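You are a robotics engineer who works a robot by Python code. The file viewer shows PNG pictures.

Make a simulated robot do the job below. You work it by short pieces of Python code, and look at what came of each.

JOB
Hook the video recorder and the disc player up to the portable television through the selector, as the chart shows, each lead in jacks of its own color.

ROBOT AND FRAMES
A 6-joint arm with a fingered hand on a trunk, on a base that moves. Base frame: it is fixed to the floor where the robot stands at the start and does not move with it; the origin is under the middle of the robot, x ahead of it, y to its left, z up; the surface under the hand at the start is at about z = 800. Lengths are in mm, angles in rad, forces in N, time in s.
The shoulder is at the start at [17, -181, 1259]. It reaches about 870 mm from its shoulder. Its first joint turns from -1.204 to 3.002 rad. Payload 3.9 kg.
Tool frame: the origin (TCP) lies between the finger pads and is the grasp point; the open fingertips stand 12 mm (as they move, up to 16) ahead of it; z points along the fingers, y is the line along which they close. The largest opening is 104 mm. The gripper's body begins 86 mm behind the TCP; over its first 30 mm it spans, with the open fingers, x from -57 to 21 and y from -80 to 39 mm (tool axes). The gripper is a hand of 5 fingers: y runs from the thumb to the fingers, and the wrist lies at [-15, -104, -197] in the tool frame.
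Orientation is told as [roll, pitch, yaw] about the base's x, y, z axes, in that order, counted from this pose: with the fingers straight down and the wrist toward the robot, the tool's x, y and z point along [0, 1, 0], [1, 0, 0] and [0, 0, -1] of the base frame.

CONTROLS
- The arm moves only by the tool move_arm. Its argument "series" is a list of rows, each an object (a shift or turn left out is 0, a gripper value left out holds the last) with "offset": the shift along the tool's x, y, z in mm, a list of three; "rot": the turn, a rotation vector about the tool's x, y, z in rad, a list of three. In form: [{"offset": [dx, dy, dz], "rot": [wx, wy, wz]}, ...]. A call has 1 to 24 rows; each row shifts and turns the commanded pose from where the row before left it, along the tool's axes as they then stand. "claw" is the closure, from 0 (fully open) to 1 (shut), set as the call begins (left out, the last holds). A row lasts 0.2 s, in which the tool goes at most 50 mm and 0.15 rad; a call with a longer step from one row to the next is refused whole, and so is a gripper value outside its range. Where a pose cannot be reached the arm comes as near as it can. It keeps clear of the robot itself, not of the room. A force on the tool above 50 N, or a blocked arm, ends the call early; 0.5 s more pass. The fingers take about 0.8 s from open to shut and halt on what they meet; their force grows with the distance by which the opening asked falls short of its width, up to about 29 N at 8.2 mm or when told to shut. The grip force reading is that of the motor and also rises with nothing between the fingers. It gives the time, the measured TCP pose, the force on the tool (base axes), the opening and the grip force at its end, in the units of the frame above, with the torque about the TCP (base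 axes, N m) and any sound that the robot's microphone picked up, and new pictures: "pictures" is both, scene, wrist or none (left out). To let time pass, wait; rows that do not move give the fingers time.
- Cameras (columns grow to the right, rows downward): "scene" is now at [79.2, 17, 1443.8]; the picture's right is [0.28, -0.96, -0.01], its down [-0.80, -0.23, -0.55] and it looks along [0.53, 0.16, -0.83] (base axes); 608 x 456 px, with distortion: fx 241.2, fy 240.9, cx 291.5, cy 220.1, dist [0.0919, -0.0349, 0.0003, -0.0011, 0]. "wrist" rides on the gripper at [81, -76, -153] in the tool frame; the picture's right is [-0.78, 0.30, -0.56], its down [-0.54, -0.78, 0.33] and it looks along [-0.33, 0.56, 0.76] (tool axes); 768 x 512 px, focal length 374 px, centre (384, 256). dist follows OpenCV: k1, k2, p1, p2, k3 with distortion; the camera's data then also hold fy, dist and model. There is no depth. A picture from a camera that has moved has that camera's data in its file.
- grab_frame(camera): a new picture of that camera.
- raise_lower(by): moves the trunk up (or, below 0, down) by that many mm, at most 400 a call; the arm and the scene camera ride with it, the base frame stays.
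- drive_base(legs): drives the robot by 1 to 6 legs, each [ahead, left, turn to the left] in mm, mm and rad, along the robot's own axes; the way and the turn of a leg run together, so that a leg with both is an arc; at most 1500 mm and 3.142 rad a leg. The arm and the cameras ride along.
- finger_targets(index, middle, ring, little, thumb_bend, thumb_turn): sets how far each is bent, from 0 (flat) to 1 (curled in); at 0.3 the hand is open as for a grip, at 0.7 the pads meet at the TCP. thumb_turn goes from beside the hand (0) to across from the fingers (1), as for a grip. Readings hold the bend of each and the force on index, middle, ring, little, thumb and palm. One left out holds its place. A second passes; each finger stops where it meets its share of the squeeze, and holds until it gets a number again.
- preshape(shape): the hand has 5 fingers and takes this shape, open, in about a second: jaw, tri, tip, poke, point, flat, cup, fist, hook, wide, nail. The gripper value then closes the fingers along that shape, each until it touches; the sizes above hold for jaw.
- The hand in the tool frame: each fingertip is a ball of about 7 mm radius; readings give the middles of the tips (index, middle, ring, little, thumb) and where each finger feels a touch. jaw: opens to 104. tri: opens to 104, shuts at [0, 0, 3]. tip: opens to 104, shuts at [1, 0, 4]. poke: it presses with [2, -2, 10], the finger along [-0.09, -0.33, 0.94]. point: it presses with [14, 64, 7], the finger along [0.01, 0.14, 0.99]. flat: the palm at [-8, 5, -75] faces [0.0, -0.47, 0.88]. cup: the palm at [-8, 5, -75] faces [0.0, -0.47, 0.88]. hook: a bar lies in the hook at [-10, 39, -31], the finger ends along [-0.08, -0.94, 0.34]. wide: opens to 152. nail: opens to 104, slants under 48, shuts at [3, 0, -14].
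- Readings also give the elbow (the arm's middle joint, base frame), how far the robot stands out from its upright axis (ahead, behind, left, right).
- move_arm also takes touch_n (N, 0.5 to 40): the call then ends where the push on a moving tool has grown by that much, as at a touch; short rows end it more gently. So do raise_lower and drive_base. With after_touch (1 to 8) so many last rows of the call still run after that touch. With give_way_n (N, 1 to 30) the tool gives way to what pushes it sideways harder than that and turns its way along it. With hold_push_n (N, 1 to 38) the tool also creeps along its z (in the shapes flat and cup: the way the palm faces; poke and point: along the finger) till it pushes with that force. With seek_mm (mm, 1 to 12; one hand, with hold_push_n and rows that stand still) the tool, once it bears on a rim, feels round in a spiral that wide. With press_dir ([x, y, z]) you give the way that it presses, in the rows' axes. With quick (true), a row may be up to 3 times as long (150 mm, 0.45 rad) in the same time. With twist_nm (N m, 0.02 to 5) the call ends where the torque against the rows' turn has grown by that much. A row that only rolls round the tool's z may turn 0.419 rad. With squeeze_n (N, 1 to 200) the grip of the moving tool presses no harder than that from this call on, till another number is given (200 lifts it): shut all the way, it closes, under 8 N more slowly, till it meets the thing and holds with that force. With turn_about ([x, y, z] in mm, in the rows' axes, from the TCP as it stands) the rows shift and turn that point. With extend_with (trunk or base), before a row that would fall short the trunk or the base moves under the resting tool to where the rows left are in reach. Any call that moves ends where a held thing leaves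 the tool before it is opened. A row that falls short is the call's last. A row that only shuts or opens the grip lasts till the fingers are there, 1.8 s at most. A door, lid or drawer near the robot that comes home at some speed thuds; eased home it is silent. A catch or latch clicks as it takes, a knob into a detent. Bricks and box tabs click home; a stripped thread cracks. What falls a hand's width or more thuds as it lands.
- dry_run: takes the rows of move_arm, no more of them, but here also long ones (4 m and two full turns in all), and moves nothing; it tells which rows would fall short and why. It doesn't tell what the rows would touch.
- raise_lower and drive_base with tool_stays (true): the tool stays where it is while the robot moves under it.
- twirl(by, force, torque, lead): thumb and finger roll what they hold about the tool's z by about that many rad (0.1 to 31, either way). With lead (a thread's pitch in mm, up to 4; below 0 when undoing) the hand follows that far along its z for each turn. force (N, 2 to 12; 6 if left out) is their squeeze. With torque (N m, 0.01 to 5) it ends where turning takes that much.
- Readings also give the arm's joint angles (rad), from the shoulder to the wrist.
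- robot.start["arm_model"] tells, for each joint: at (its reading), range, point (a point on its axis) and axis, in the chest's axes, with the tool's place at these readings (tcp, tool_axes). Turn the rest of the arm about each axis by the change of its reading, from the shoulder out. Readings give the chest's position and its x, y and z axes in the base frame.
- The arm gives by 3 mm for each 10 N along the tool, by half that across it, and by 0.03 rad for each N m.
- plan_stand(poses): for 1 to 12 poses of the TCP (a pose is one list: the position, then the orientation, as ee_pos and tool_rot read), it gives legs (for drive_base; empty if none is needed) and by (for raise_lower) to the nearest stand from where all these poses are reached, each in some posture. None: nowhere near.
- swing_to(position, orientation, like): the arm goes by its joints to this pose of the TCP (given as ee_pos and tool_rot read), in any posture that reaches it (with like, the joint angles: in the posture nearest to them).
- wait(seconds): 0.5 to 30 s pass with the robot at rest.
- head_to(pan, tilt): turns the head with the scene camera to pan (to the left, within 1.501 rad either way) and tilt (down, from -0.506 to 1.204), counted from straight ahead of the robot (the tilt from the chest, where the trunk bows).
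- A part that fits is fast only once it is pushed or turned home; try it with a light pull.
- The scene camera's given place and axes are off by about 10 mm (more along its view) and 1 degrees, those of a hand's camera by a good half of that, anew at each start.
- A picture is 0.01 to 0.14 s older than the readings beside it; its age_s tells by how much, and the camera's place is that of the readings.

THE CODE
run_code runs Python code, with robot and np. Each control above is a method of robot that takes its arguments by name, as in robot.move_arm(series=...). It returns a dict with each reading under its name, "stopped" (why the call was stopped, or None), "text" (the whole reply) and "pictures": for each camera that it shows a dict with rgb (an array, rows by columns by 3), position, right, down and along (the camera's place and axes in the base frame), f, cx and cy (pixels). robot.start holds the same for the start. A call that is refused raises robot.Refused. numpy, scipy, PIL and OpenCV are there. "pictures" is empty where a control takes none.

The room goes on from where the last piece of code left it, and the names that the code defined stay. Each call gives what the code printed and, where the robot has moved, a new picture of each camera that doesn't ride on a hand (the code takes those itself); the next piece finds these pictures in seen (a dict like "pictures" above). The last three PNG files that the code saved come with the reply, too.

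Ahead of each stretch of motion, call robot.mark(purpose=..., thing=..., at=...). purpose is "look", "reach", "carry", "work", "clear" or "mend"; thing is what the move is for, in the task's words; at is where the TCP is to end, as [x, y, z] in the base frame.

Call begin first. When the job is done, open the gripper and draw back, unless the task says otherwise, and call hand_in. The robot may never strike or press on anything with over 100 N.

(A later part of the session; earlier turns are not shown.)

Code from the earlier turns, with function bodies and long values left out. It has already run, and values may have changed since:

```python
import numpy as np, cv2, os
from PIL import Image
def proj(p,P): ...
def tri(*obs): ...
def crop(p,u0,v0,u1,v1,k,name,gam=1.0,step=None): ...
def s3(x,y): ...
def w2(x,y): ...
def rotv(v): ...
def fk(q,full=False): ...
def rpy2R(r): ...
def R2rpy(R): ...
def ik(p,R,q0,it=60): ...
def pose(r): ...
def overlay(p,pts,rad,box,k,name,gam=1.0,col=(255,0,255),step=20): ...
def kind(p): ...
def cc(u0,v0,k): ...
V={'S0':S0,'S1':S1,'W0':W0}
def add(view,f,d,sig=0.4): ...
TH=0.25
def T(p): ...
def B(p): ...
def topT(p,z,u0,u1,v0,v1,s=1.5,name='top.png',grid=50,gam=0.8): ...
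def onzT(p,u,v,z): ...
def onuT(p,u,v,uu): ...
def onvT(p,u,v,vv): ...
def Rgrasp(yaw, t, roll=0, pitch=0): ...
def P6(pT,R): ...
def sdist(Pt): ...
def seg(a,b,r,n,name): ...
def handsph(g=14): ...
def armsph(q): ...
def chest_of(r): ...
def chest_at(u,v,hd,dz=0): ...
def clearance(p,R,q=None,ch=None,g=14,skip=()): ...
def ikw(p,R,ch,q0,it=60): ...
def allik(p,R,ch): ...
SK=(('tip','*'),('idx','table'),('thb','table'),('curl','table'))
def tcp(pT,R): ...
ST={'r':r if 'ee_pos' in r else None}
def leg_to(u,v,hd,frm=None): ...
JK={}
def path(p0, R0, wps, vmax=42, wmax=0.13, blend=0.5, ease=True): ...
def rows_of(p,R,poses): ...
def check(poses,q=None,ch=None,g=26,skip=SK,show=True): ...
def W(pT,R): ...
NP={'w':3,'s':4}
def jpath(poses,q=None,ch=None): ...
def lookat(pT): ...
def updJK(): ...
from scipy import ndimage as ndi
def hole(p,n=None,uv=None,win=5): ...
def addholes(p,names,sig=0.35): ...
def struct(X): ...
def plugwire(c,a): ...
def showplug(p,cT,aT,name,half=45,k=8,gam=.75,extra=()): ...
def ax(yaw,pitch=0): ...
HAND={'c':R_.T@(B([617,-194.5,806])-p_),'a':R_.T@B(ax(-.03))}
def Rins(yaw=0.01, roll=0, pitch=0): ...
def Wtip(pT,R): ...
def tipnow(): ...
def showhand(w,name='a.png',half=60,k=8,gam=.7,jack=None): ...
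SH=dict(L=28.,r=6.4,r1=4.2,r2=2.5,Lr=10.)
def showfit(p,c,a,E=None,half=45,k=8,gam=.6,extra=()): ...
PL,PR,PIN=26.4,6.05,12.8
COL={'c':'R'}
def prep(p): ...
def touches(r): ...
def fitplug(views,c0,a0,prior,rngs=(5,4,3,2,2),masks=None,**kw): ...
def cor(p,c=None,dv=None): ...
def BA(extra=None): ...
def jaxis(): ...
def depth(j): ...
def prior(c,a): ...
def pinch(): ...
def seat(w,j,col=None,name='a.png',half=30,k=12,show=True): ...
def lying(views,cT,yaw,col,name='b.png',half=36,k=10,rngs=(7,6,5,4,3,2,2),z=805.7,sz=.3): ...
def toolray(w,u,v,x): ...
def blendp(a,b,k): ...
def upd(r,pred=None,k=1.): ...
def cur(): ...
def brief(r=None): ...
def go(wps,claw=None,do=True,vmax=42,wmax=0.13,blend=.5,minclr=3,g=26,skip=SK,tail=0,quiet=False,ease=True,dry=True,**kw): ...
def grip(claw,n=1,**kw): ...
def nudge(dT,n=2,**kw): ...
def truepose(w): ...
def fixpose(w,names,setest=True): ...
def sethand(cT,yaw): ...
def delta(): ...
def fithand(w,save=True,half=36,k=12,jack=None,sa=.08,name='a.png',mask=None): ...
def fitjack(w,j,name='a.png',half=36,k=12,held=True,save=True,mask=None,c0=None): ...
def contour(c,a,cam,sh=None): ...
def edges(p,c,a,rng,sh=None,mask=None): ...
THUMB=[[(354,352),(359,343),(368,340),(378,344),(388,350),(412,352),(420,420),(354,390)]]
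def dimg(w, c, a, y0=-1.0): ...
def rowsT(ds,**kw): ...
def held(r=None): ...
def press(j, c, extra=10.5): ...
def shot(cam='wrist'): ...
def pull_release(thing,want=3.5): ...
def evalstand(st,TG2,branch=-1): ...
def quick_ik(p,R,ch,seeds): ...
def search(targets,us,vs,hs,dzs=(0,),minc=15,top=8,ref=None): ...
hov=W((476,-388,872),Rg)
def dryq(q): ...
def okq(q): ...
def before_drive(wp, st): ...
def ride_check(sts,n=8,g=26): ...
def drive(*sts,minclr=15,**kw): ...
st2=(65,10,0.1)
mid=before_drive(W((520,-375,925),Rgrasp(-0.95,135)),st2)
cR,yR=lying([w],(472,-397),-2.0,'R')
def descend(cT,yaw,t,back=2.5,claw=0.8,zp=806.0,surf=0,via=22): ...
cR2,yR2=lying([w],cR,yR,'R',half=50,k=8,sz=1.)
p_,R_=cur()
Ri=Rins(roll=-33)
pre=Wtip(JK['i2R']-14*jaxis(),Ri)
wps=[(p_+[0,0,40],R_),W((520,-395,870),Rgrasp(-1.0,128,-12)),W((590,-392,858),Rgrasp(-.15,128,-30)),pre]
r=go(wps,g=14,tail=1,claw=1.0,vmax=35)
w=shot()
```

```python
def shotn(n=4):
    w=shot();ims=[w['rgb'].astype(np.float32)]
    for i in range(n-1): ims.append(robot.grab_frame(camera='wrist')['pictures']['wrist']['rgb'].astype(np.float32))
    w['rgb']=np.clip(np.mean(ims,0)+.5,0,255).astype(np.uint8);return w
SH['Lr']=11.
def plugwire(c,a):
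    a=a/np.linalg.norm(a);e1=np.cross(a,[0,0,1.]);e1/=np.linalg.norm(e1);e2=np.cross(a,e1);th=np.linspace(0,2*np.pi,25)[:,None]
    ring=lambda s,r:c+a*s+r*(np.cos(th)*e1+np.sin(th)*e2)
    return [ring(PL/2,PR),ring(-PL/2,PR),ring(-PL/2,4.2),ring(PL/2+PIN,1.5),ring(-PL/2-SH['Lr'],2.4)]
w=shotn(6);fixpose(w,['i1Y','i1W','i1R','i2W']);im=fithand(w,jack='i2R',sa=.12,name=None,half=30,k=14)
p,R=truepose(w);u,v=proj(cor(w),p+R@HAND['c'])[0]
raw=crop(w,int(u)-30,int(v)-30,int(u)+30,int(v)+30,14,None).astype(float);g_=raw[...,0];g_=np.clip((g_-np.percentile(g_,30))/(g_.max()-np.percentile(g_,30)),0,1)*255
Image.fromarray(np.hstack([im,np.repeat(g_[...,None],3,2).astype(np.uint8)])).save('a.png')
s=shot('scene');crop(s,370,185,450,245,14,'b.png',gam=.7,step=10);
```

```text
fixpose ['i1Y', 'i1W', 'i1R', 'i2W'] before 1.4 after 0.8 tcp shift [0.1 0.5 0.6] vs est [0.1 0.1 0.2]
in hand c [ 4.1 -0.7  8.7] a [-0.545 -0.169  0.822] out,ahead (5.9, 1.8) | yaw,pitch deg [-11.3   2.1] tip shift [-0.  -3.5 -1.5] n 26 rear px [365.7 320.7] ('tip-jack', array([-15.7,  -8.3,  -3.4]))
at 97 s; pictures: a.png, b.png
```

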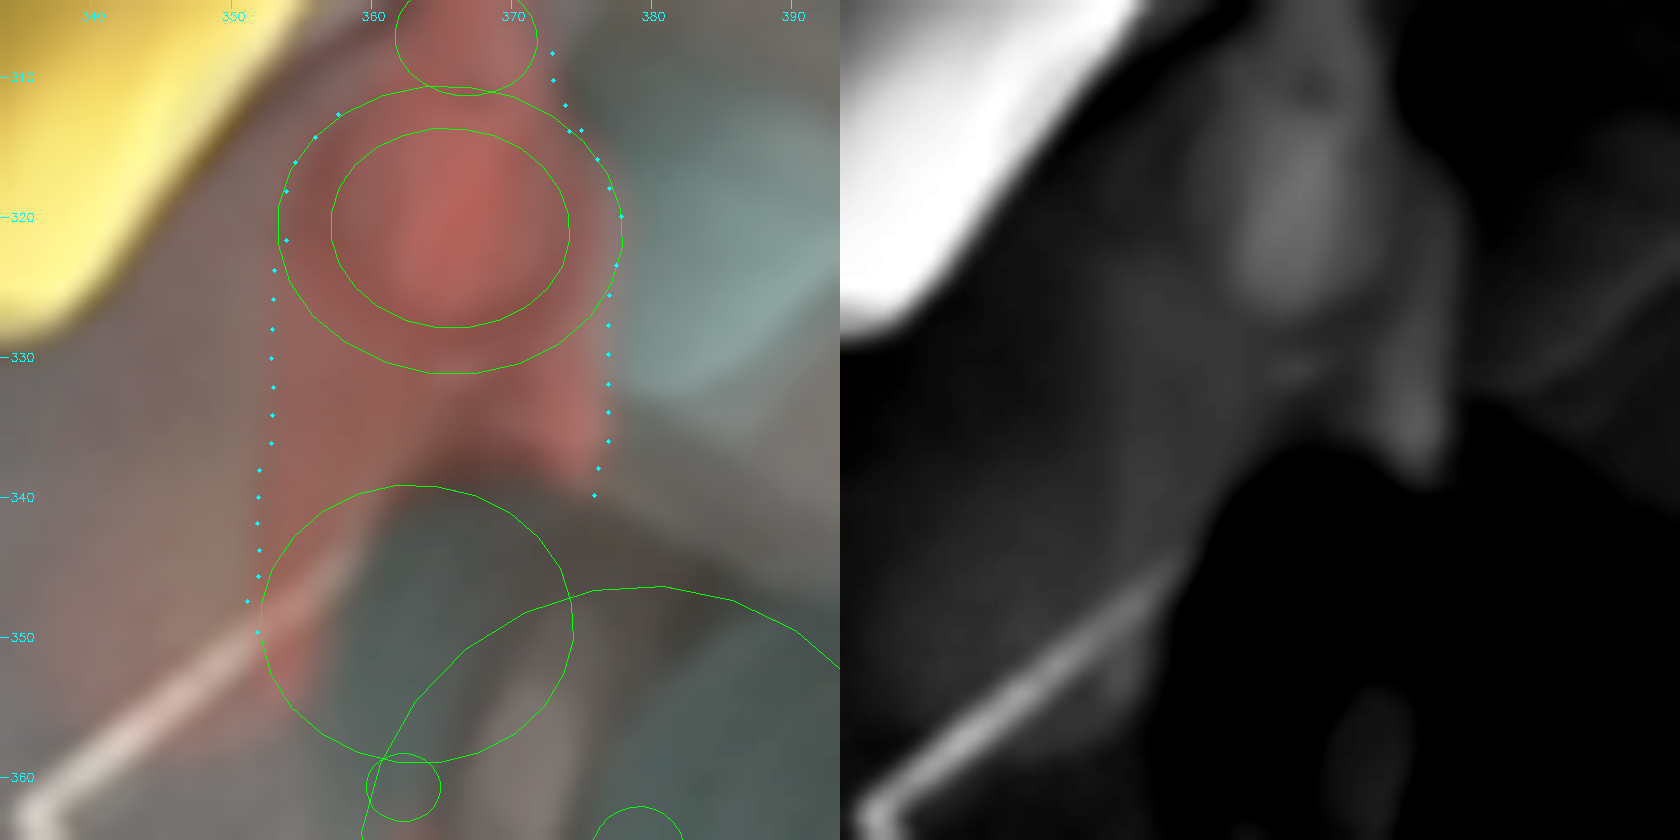

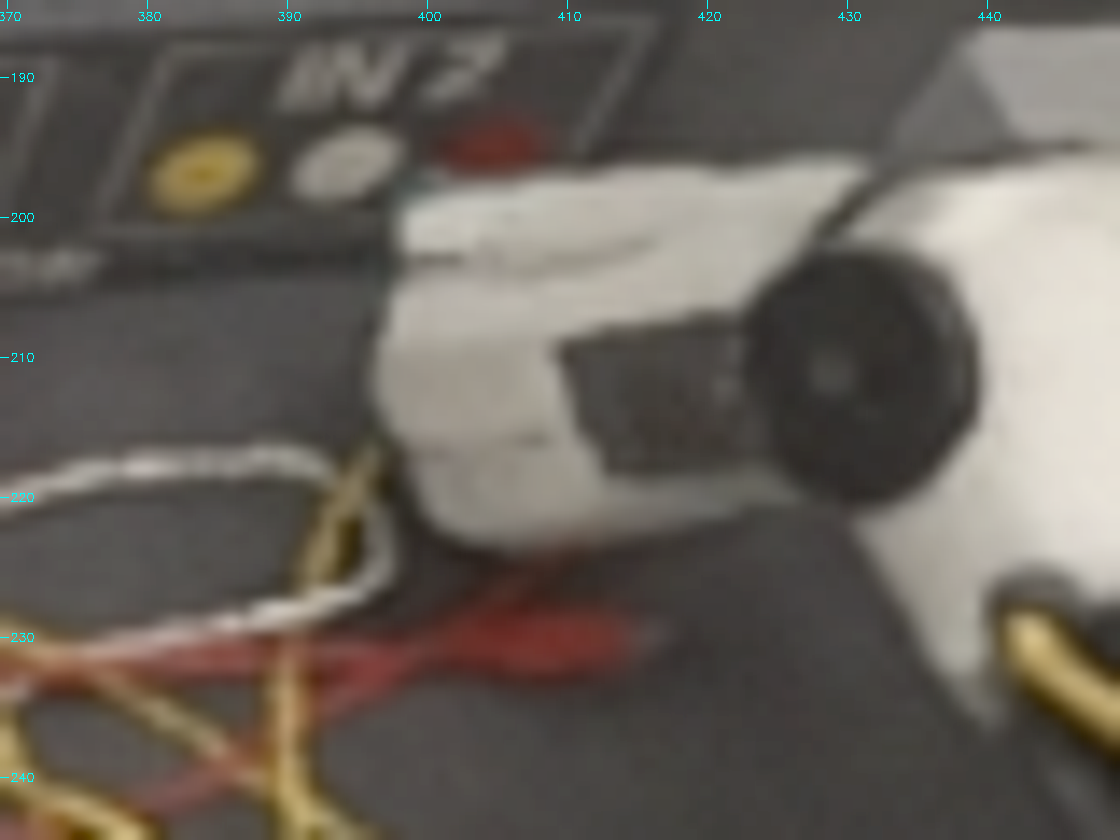

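```python
w=shot();fixpose(w,['i1Y','i1W','i1R','i2W']);crop(w,0,0,768,512,2,'a.png',gam=.8,step=50)
topT(w,806,480,700,-480,-250,5,'b.png',grid=25);
```

```text
fixpose ['i1Y', 'i1W', 'i1R', 'i2W'] before 3.5 after 0.7 tcp shift [0.7 1.4 1.5] vs est [0.6 0.9 1. ]
at 97 s; pictures: a.png, b.png
```

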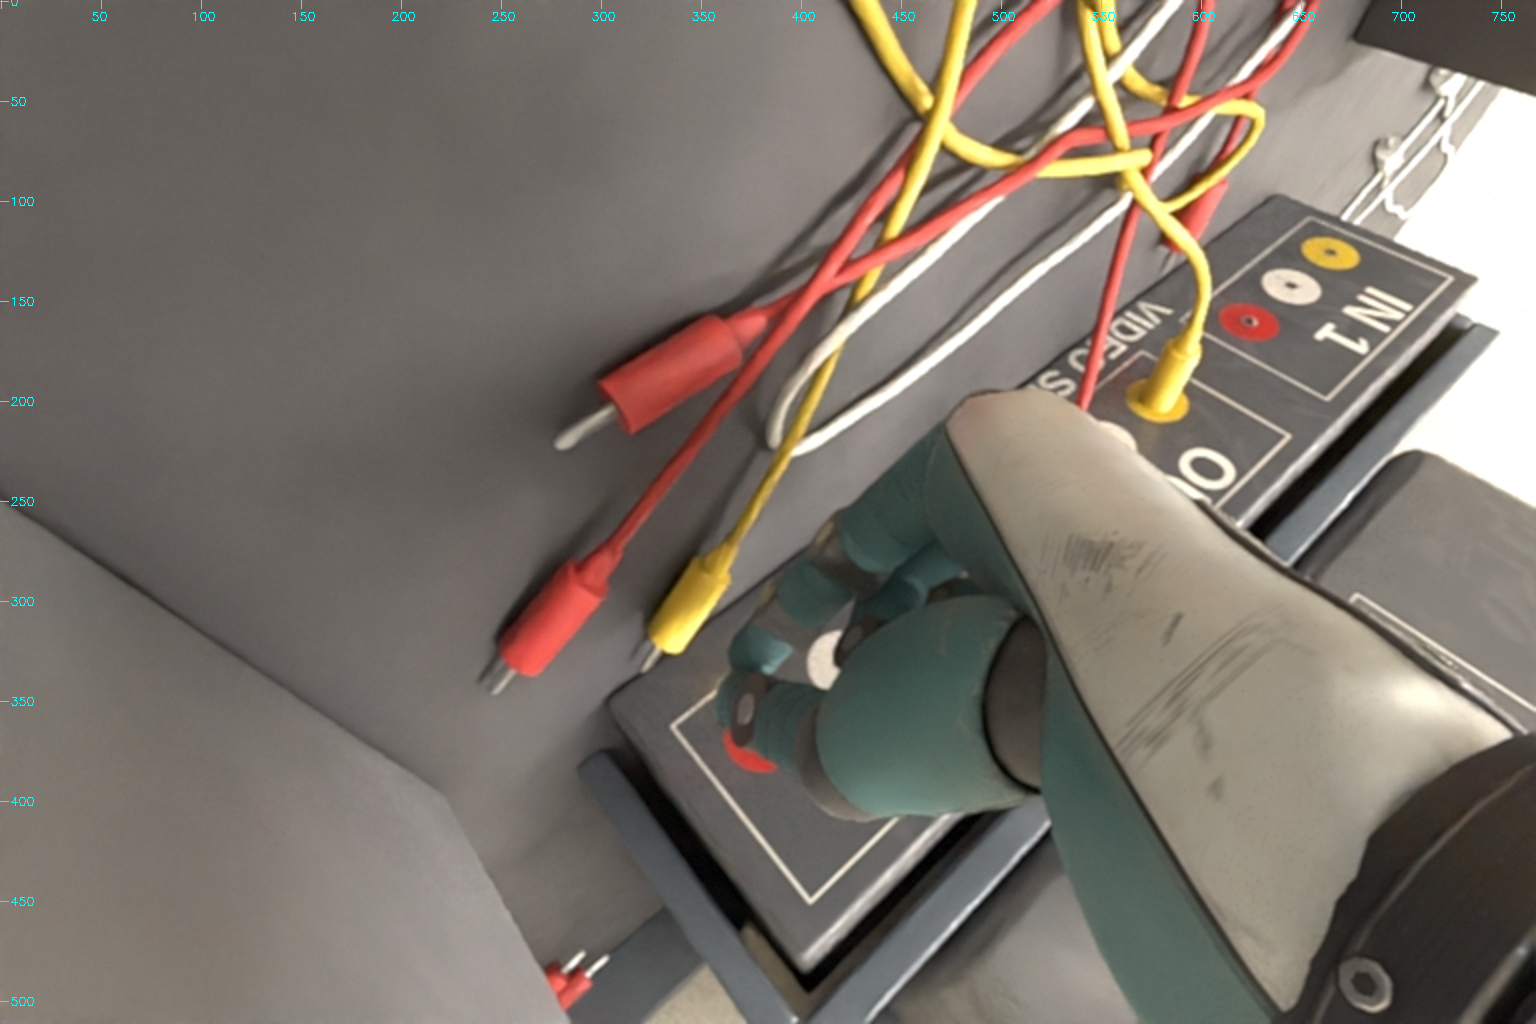

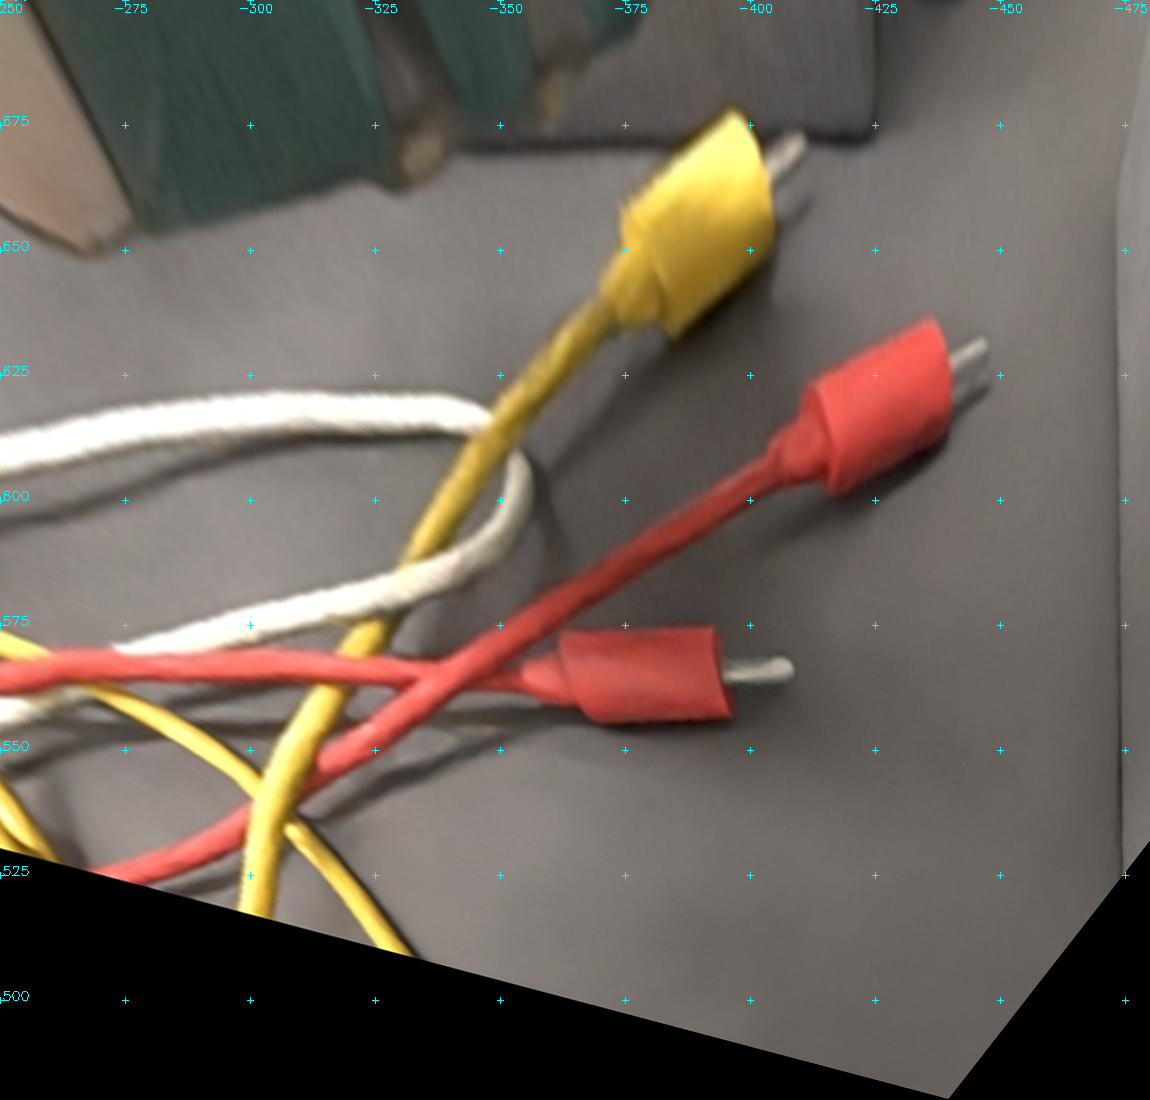

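```python
SH['Lr']=11.
cR,yR=lying([w],(619,-424),-1.08,'R',half=50,k=8)
PCN=np.array([2.,0,-15.]);PCT=np.array([0,0,4.])
Rg=Rgrasp(yR,135)
robot.mark(purpose='mend',thing='red plug that slipped',at=(B(cR)-Rg@PCN).tolist())
r=go([W((592,-400,868),Rgrasp(-.75,135,-8))],claw=0.5,g=60)
r=upd(robot.preshape(shape='nail'))
PC=PCN
r=go([W(cR-2*ax(yR)+[-6,0,42],Rg),W(cR-2*ax(yR)+[0,0,24],Rg)],claw=0.8,vmax=12,tail=2)
print(r['fingertips'])
w=shot();cR2,yR2=lying([w],cR,yR,'R',half=70,k=6,name='a.png')
```

```text
lying [ 618.  -425.4  805.7] yaw -1.051 pitch -0.026 n [54]
rows 9 ik err 0.0 jump 0.17 q end [-0.07  0.7   0.    1.83  0.41 -0.85 -0.77] [(24.0, 'cam', 'disc', 0), (44.0, 'curl', 'sel', 0), (53.0, 'palm', 'table', 0), (76.0, 'idx', 'shelf', 4)]
t 99.6 | pinch [ 589.9 -403.6  865.3] F [-0.1  0.1 -0.3] gap 51.5 grip 0.1 ff [0.0, 0.0, 0.0, 0.1, 0.1, 0.1] q [-0.07  0.71  1.84  0.42 -0.85 -0.77]
   miss [-2.1 -3.7 -2.7]
rows 8 ik err 0.0 jump 0.07 q end [ 0.08  0.52  0.    1.49  0.1  -0.65 -0.52] [(17.0, 'curl', 'sel', 7), (34.0, 'thb', 'disc', 5), (45.0, 'curl', 'shelf', 7)]
t 102.8 | pinch [ 618.8 -421.9  830.6] F [0.8 0.5 0.4] gap 20.9 grip 0.0 ff [0.1, 0.1, 0.1, 0.0, 0.0, 0.0] q [ 0.08  0.51  1.51  0.09 -0.66 -0.51]
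[[3.2, 18.3, -14.2], [-8.1, -4.1, -47.2], [-25.5, -6.5, -56.6], [-35.8, -7.7, -61.6], [1.7, -17.8, -15.4]]
lying [ 605.4 -415.9  805.7] yaw -1.281 pitch 0.015 n [23]
at 103 s; pictures: scene, b.png, a.png
```

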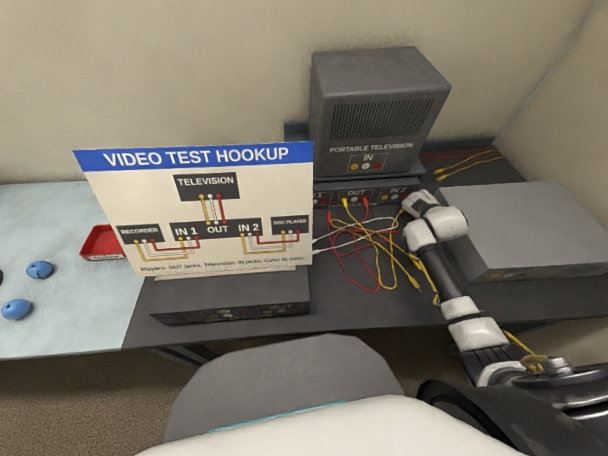

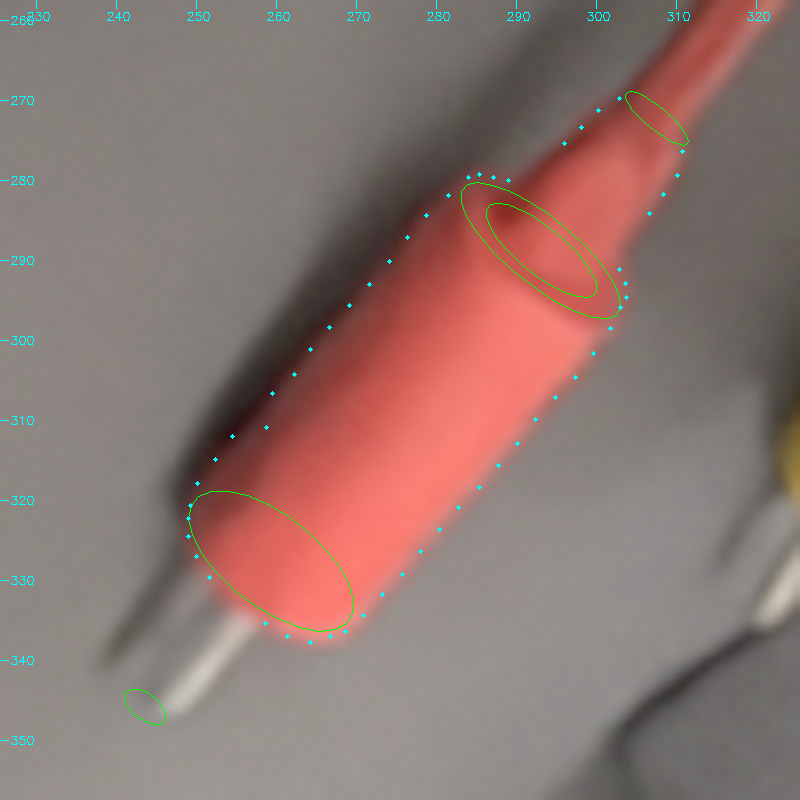

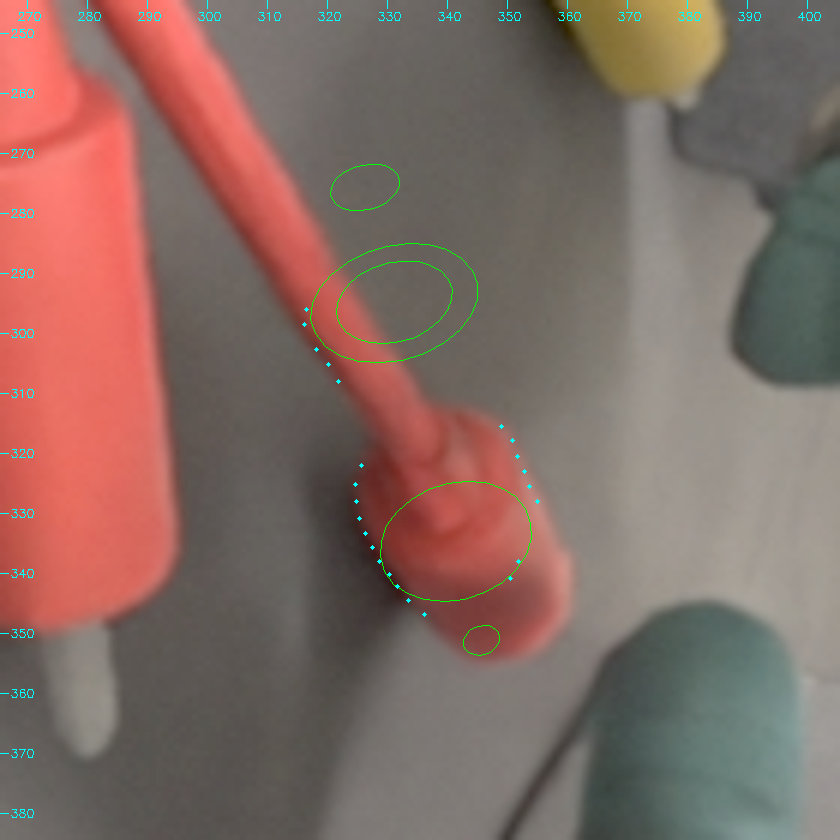

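```python
def coarse(w,cT,yaw,col,z=805.7,rad=12,dy=.3,step=1.5):
    COL['c']=col;cp=cor(w);sc=ndi.gaussian_filter(prep(w),1.0);best=[]
    g=np.arange(-rad,rad+.1,step);D=B(np.array([[a,b,0] for a in g for b in g]))
    for yw in yaw+np.linspace(-dy,dy,9):
        c=B([cT[0],cT[1],z]);a=B(ax(yw));X,Q=contour(c,a,cp['position']);K=contour.K;X=X[K!=1];Q=Q[K!=1]
        uv=proj(cp,X);t=proj(cp,X+Q*.01)-uv;t/=np.linalg.norm(t,axis=1)[:,None];nn=np.c_[t[:,1],-t[:,0]];nn*=np.sign(((uv-proj(cp,c+np.outer((X-c)@a,a)))*nn).sum(1))[:,None]
        U=proj(cp,(X[None]+D[:,None]).reshape(-1,3)).reshape(len(D),-1,2)
        f=lambda Z:ndi.map_coordinates(sc,[Z[...,1],Z[...,0]],order=1,mode='nearest')
        s=np.clip(f(U-2*nn)-f(U+2*nn),-1,3).mean(1);i=s.argmax();best.append((s[i],T(c+D[i]),yw))
    s,c,yw=max(best,key=lambda b:b[0]);return c,yw
def lying(views,cT,yaw,col,name='b.png',half=40,k=10,z=805.7,sz=.5,rad=12,dy=.3):
    COL['ring']=False
    cT,yaw=coarse(views[0],cT,yaw,col,z,rad,dy)
    c,a,_,E=fitplug(views,B([cT[0],cT[1],z]),B(ax(yaw)),lambda c,a:np.array([(c[2]-z)/sz,a[2]/.04]),rngs=(4,3,2,2))
    aT=T(a);yw=np.arctan2(aT[1],aT[0]);print('lying',T(c).round(1),'yaw',round(yw,3),'pitch',round(aT[2],3),'n',[round(e[2].sum()) for e in E])
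    if name: Image.fromarray(np.hstack([showfit(v,c,a,e,half,k) for v,e in zip(views,E)])).save(name)
    return T(c),yw
cR2,yR2=lying([w],cR,yR,'R',name=None)
cR3,yR3=lying([w,V['W%d'%(NP['w']-2)]],cR2,yR2,'R',sz=5)
```

```text
lying [ 612.3 -430.7  805.7] yaw -0.907 pitch -0.097 n [46]
lying [ 605.4 -425.5  809. ] yaw -0.894 pitch -0.112 n [47, 1]
at 103 s; pictures: b.png
```

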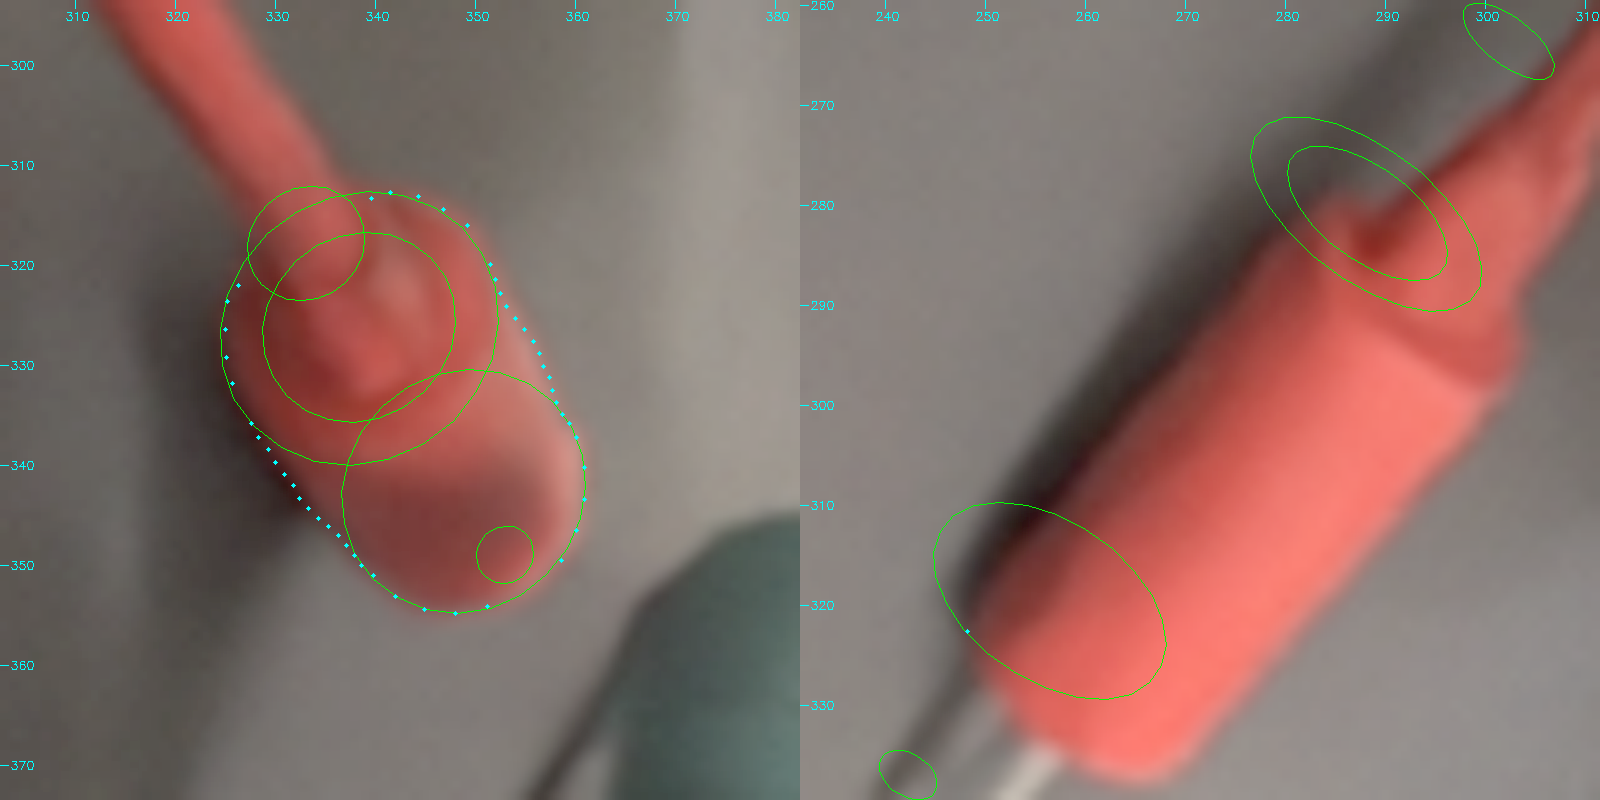

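```python
wB=V['W%d'%(NP['w']-2)]
rear,e1=tri((cor(w),338.5,326.5),(cor(wB),293,289));front,e2=tri((cor(w),349,342.5),(cor(wB),259,328))
print(T(rear),e1,T(front),e2,np.linalg.norm(front-rear))
c,a,_,E=fitplug([w,wB],(rear+front)/2,(front-rear)/np.linalg.norm(front-rear),lambda c,a:np.zeros(1),rngs=(4,3,2,2));print(T(c),T(a))
Image.fromarray(np.hstack([showfit(v,c,a,e,45,8) for v,e in zip([w,wB],E)])).save('b.png')
crop(w,0,0,768,512,2,'a.png',gam=.8,step=50);
```

```text
[ 599.306 -415.846  811.778] [2.1, 2.1] [ 617.062 -437.377  808.008] [1.8, 1.8] 28.161643318541042
[ 605.245 -425.355  809.157] [ 0.628 -0.768 -0.122]
at 103 s; pictures: b.png, a.png
```

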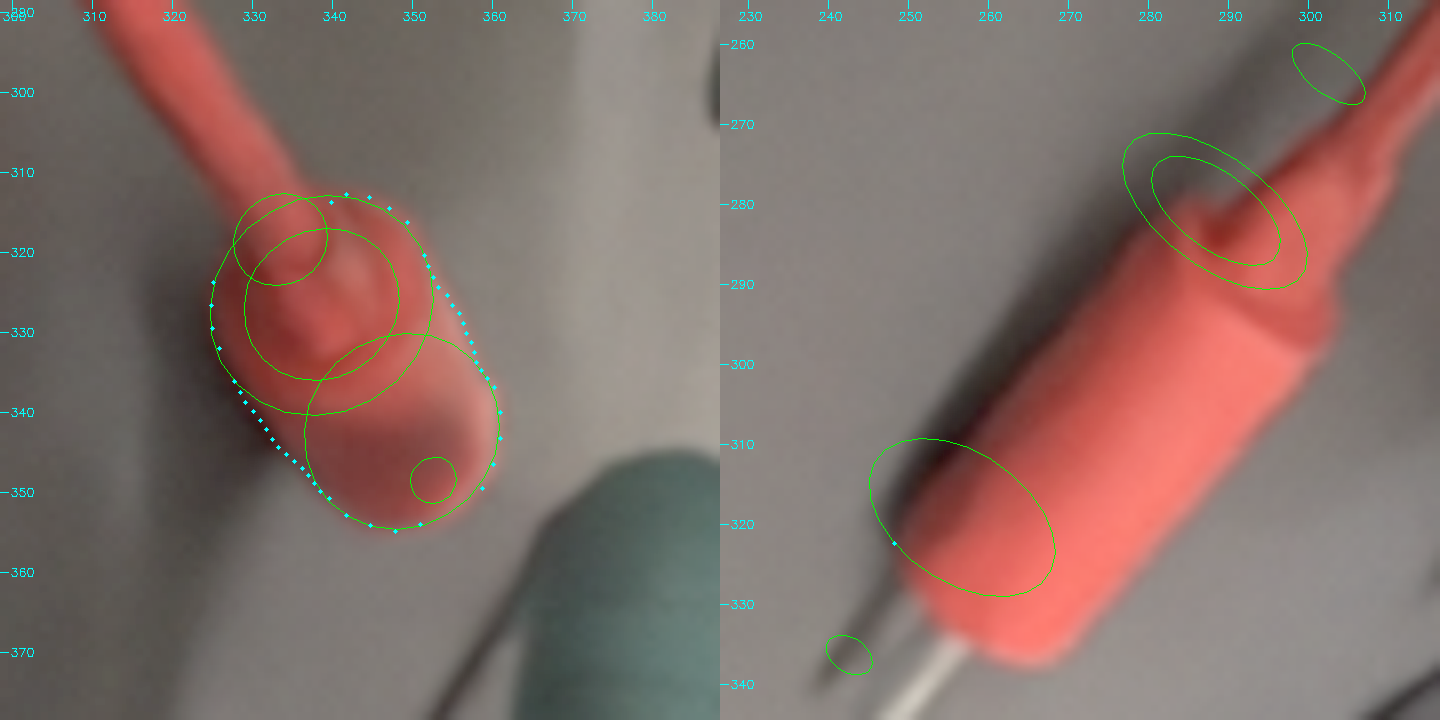

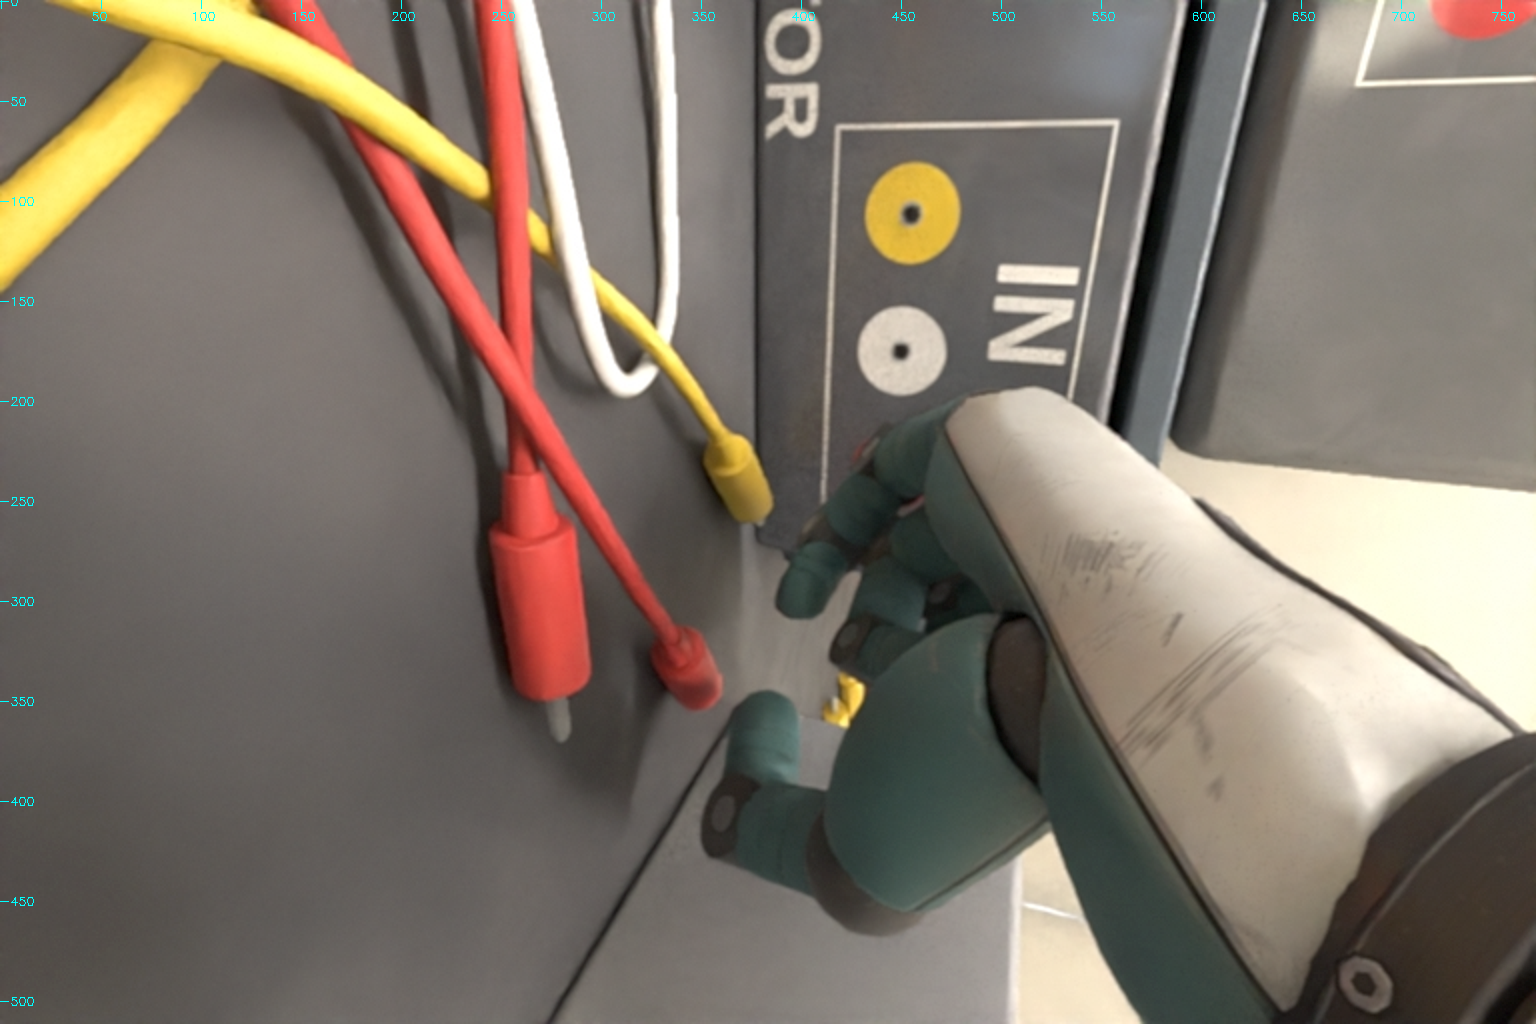

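```python
def lying(views,cT,yaw,col,name='b.png',half=40,k=10,z=805.7,sz=.4,rad=12,dy=.3):
    COL['ring']=False
    cT,yaw=coarse(views[0],cT,yaw,col,z,rad,dy)
    c,a,_,E=fitplug(views,B([cT[0],cT[1],z]),B(ax(yaw)),lambda c,a:np.array([(c[2]-12*(np.sqrt(a[2]**2+1e-4)-.01)-z)/sz,(a[2]+.02)/.05]),rngs=(4,3,2,2))
    aT=T(a);yw=np.arctan2(aT[1],aT[0]);print('lying',T(c).round(1),'yaw',round(yw,3),'pitch',round(aT[2],3),'n',[round(e[2].sum()) for e in E]);ST['pitch']=aT[2]
    if name: Image.fromarray(np.hstack([showfit(v,c,a,e,half,k) for v,e in zip(views,E)])).save(name)
    return T(c),yw
fixpose(w,['i2Y','i2W']);cR2,yR2=lying([w],(610,-428),-.92,'R')
Rg=Rgrasp(-.95,136);gp=cR2-1.5*ax(yR2);gp[2]=803
r=go([W([gp[0],gp[1],816],Rg)],claw=0.78,vmax=12,minclr=0,skip=SK)
w=shot();fixpose(w,['i2Y','i2W']);cR3,yR3=lying([w],cR2,yR2,'R',name='a.png',half=70,k=6);print(r['fingertips'])
```

```text
fixpose ['i2Y', 'i2W'] before 2.5 after 0.4 tcp shift [0.9 1.  0.6] vs est [1.4 1.5 0.9]
lying [ 612.1 -428.9  806.9] yaw -0.899 pitch -0.106 n [46]
rows 2 ik err 0.0 jump 0.1 q end [ 0.05  0.57  0.    1.49  0.29 -0.59 -0.68] [(19.0, 'curl', 'sel', 0), (28.0, 'thb', 'disc', 1), (36.0, 'cam', 'table', 1)]
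t 103.8 | pinch [ 609.6 -428.7  815. ] F [-0.3  0.6  0.1] gap 22.6 grip 0.1 ff [0.1, 0.0, 0.0, 0.0, 0.0, 0.0] q [ 0.04  0.56  1.5   0.28 -0.6  -0.66]
fixpose ['i2Y', 'i2W'] before 3.1 after 0.9 tcp shift [ 0.7  1.  -0.4] vs est [-0.3  0.4 -1. ]
lying [ 611.6 -429.   806.8] yaw -0.946 pitch -0.101 n [46]
[[2.9, 19.3, -14.8], [-8.1, -4.1, -47.2], [-25.5, -6.5, -56.6], [-35.8, -7.7, -61.6], [2.1, -18.2, -15.4]]
at 104 s; pictures: scene, b.png, a.png
```

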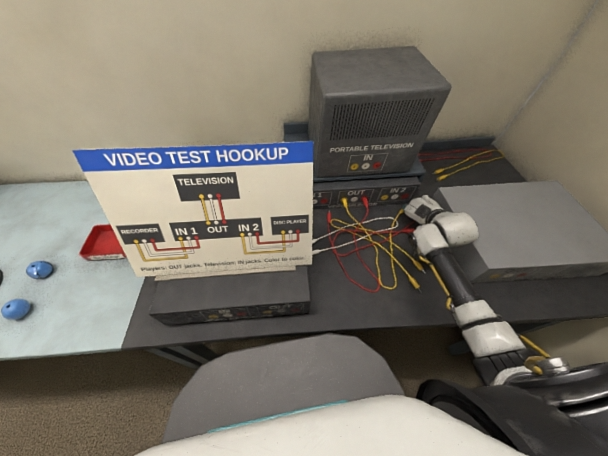

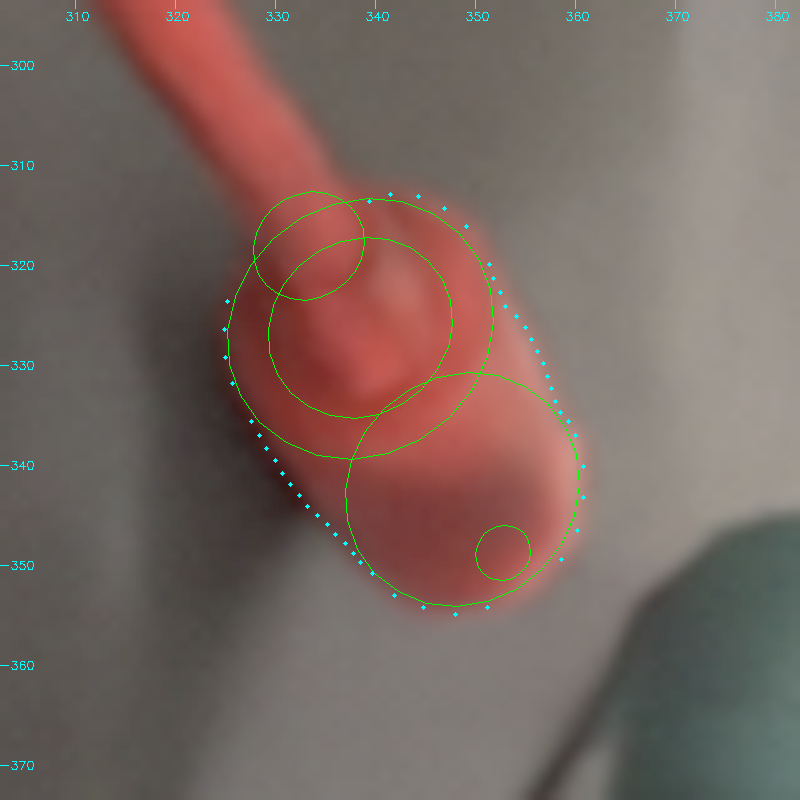

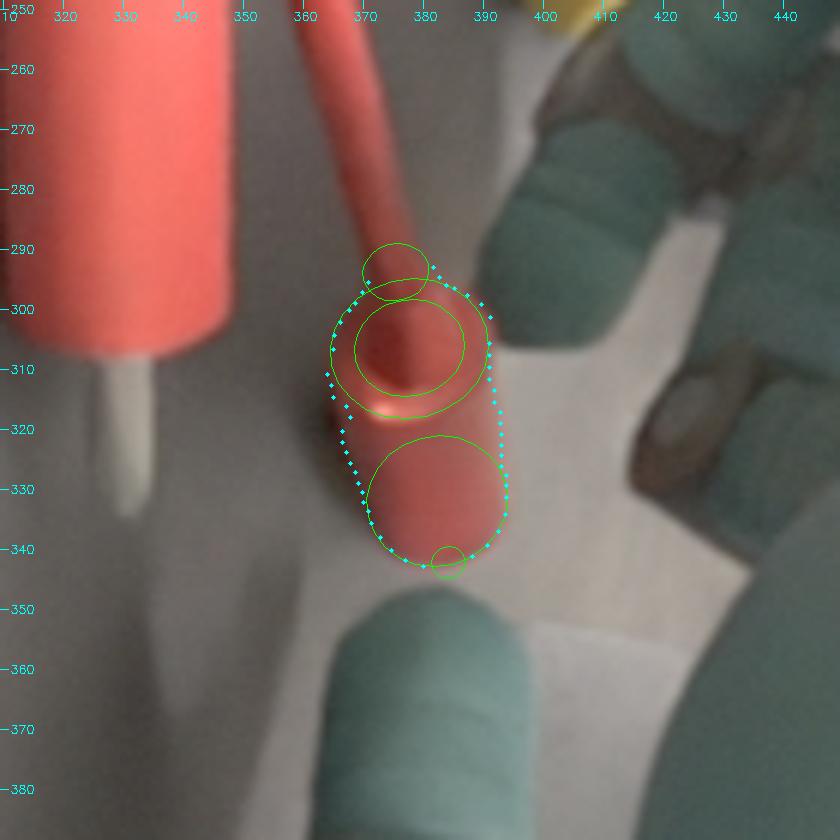

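```python
gp=cR3-2*ax(yR3)
r=go([W([gp[0],gp[1],803],Rg)],vmax=4,touch_n=3,minclr=0)
p_,R_=cur()
r=upd(robot.move_arm(series=[{'offset':[0,0,0]}],claw=1.0,squeeze_n=6,hold_push_n=2.5,press_dir=(R_.T@[0,0,-1.]).tolist()));brief();print(r['fingertips'])
w=shot();crop(w,330,260,450,400,7,'a.png',gam=.6,step=10);
```

```text
rows 5 ik err 0.0 jump 0.03 q end [ 0.05  0.54  0.    1.45  0.29 -0.56 -0.7 ] [(23.0, 'cam', 'table', 4), (25.0, 'curl', 'sel', 0), (28.0, 'thb', 'disc', 0)]
t 105.2 | pinch [ 610.9 -428.6  808.4] F [ 0.2 -1.4  0.8] gap 23.0 grip 0.0 ff [0.1, 0.0, 0.1, 0.0, 0.5, 0.0] q [ 0.05  0.56  1.48  0.28 -0.59 -0.68]
   >> touch: [-, -, -, -, [7.4, -14.1, -7.8]]
   >> stopped in row 5: the force on the tool changed by as much as was asked; the commanded pose now lies on the row's line, as far along as the tool got
   miss [ 0.4 -1.2  5.4]
t 106.4 | pinch [ 610.  -427.3  810.2] F [ 0.6 -0.1  2.4] gap 9.7 grip 6.7 ff [6.1, 0.0, 0.1, 0.1, 2.8, 0.0] q [ 0.05  0.55  1.48  0.27 -0.59 -0.68]
   >> touch: [[4.9, 5.3, -10.1], -, -, -, [2.3, -7.3, -14.7]]
[[4.4, 11.6, -13.7], [-7.6, -3.7, -49.4], [-24.2, -7.4, -57.8], [-36.0, -8.1, -64.5], [3.1, -13.3, -15.7]]
at 106 s; pictures: scene, a.png
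```

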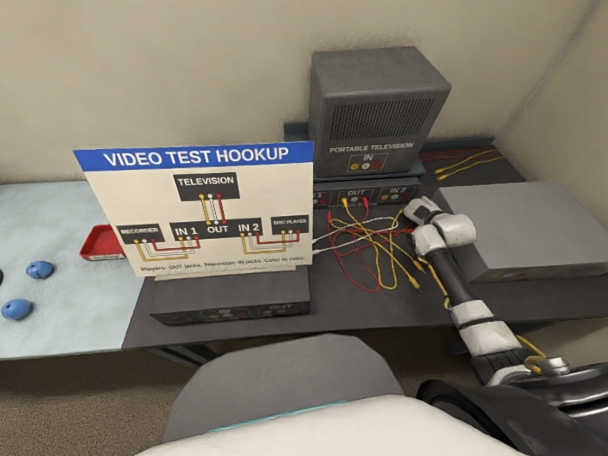

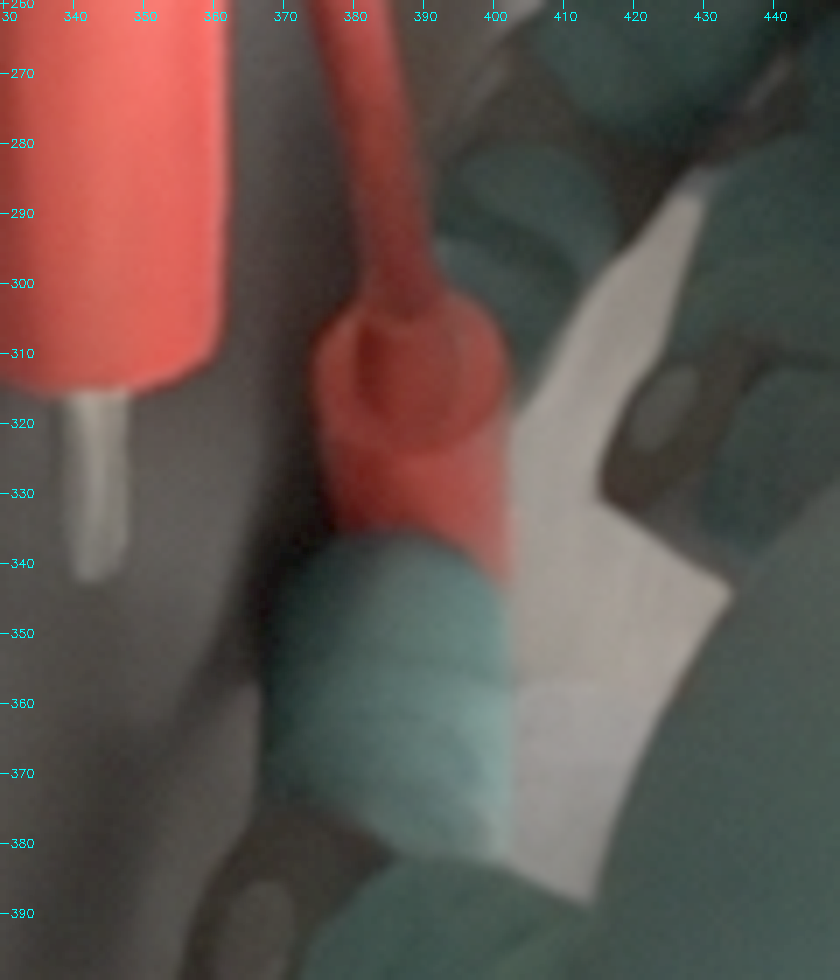

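```python
PC=np.array([3.5,0,-14.5])
p_,R_=cur();HAND.update(c=R_.T@(B(cR3)-p_),a=R_.T@B(ax(yR3,-.1)));HAND['c'][1]=-.8;print(HAND)
THUMBN=[[(366,350),(372,340),(380,335),(392,335),(400,342),(404,352),(404,390),(360,390)]]
COL.update(c='R',ring=False)
def fithand(w,save=True,half=36,k=12,jack=None,sa=.08,name='a.png',mask=None):
    p,R=truepose(w);ft=np.array(w['r']['fingertips']);c0=p+R@HAND['c'];a0=R@HAND['a'];nail=w['r']['shape']=='nail'
    ym=.5*((ft[0,1]-(5.8 if nail else 4.3))+(ft[4,1]+5.9))/2+.5*-.7
    def prior(c,a):
        ct=R.T@(c-p);at=R.T@a;m=ct+at*((PC-ct)@at)
        return np.r_[(m[1]-ym)/.5,(ct-HAND['c'])[[0,2]]/2.5,(a-a0)/sa]
    c,a,_,E=fitplug([w],c0,a0,prior,masks=[(THUMBN if nail else THUMB) if mask is None else mask])
    tip=c+a*(PL/2+PIN);old=c0+a0*(PL/2+PIN);aT=T(a);keep=dict(HAND)
    HAND['c'],HAND['a']=R.T@(c-p),R.T@a
    print('in hand c',HAND['c'].round(1),'a',HAND['a'].round(3),'out,ahead',delta(),'| yaw,pitch deg',np.degrees([np.arctan2(aT[1],aT[0]),np.arcsin(aT[2])]).round(1),'tip shift',T(tip-old).round(1),'n',round(E[0][2].sum()),'rear px',proj(cor(w),c-a*PL/2)[0].round(1), ('tip-jack',(T(tip)-JK[jack]).round(1)) if jack else '')
    if not save: HAND.update(keep)
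    ex=[]
    if jack is not None:
        th=np.linspace(0,2*np.pi,25)[:,None]
        ex=[B(JK[jack]+rr*(np.cos(th)*[0,1,0]+np.sin(th)*[0,0,1])) for rr in(2,11.3)]
    im=showfit(w,c,a,E[0],half,k,extra=ex)
    if name: Image.fromarray(im).save(name)
    return im
PIN=11.8
fithand(w,name='b.png')
Ri=Rins(roll=-25);pre=Wtip(JK['i2R']-12*jaxis(),Ri)
robot.mark(purpose='carry',thing='red lead to selector IN 2',at=pre[0].tolist())
r=go([(p_+[0,0,26],R_),pre],g=14,tail=1,claw=1.0,squeeze_n=9,vmax=20)
w=shot();fixpose(w,['i1Y','i1W','i1R','i2W']);fithand(w,jack='i2R');print(r['fingertips'])
```

```text
{'c': array([  2.679,  -0.8  , -10.934]), 'a': array([-0.644,  0.003,  0.765])}
in hand c [  2.7  -0.9 -10.9] a [-0.631 -0.034  0.775] out,ahead (1.6, 3.3) | yaw,pitch deg [-56.3  -6.7] tip shift [-0.9 -0.6 -0.4] n 36 rear px [387.8 311.4] 
rows 11 ik err 0.0 jump 0.19 q end [ 0.23  0.71  0.    1.45  1.11 -1.02 -2.16] [(-3.0, 'cam', 'disc', 10), (23.0, 'curl', 'sel', 10), (40.0, 'cam', 'table', 0), (51.0, 'curl', 'shelf', 10)]
Traceback (most recent call last):
  File "code78", line 28, in <module>
    r=go([(p_+[0,0,26],R_),pre],g=14,tail=1,claw=1.0,squeeze_n=9,vmax=20)
  File "code43", line 23, in go
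    assert e<3 and c>=minclr,('plan fails',e,c)
           ^^^^^^^^^^^^^^^^^
AssertionError: ('plan fails', np.float64(0.0082033121175672), -3.0)
at 106 s; pictures: b.png
```

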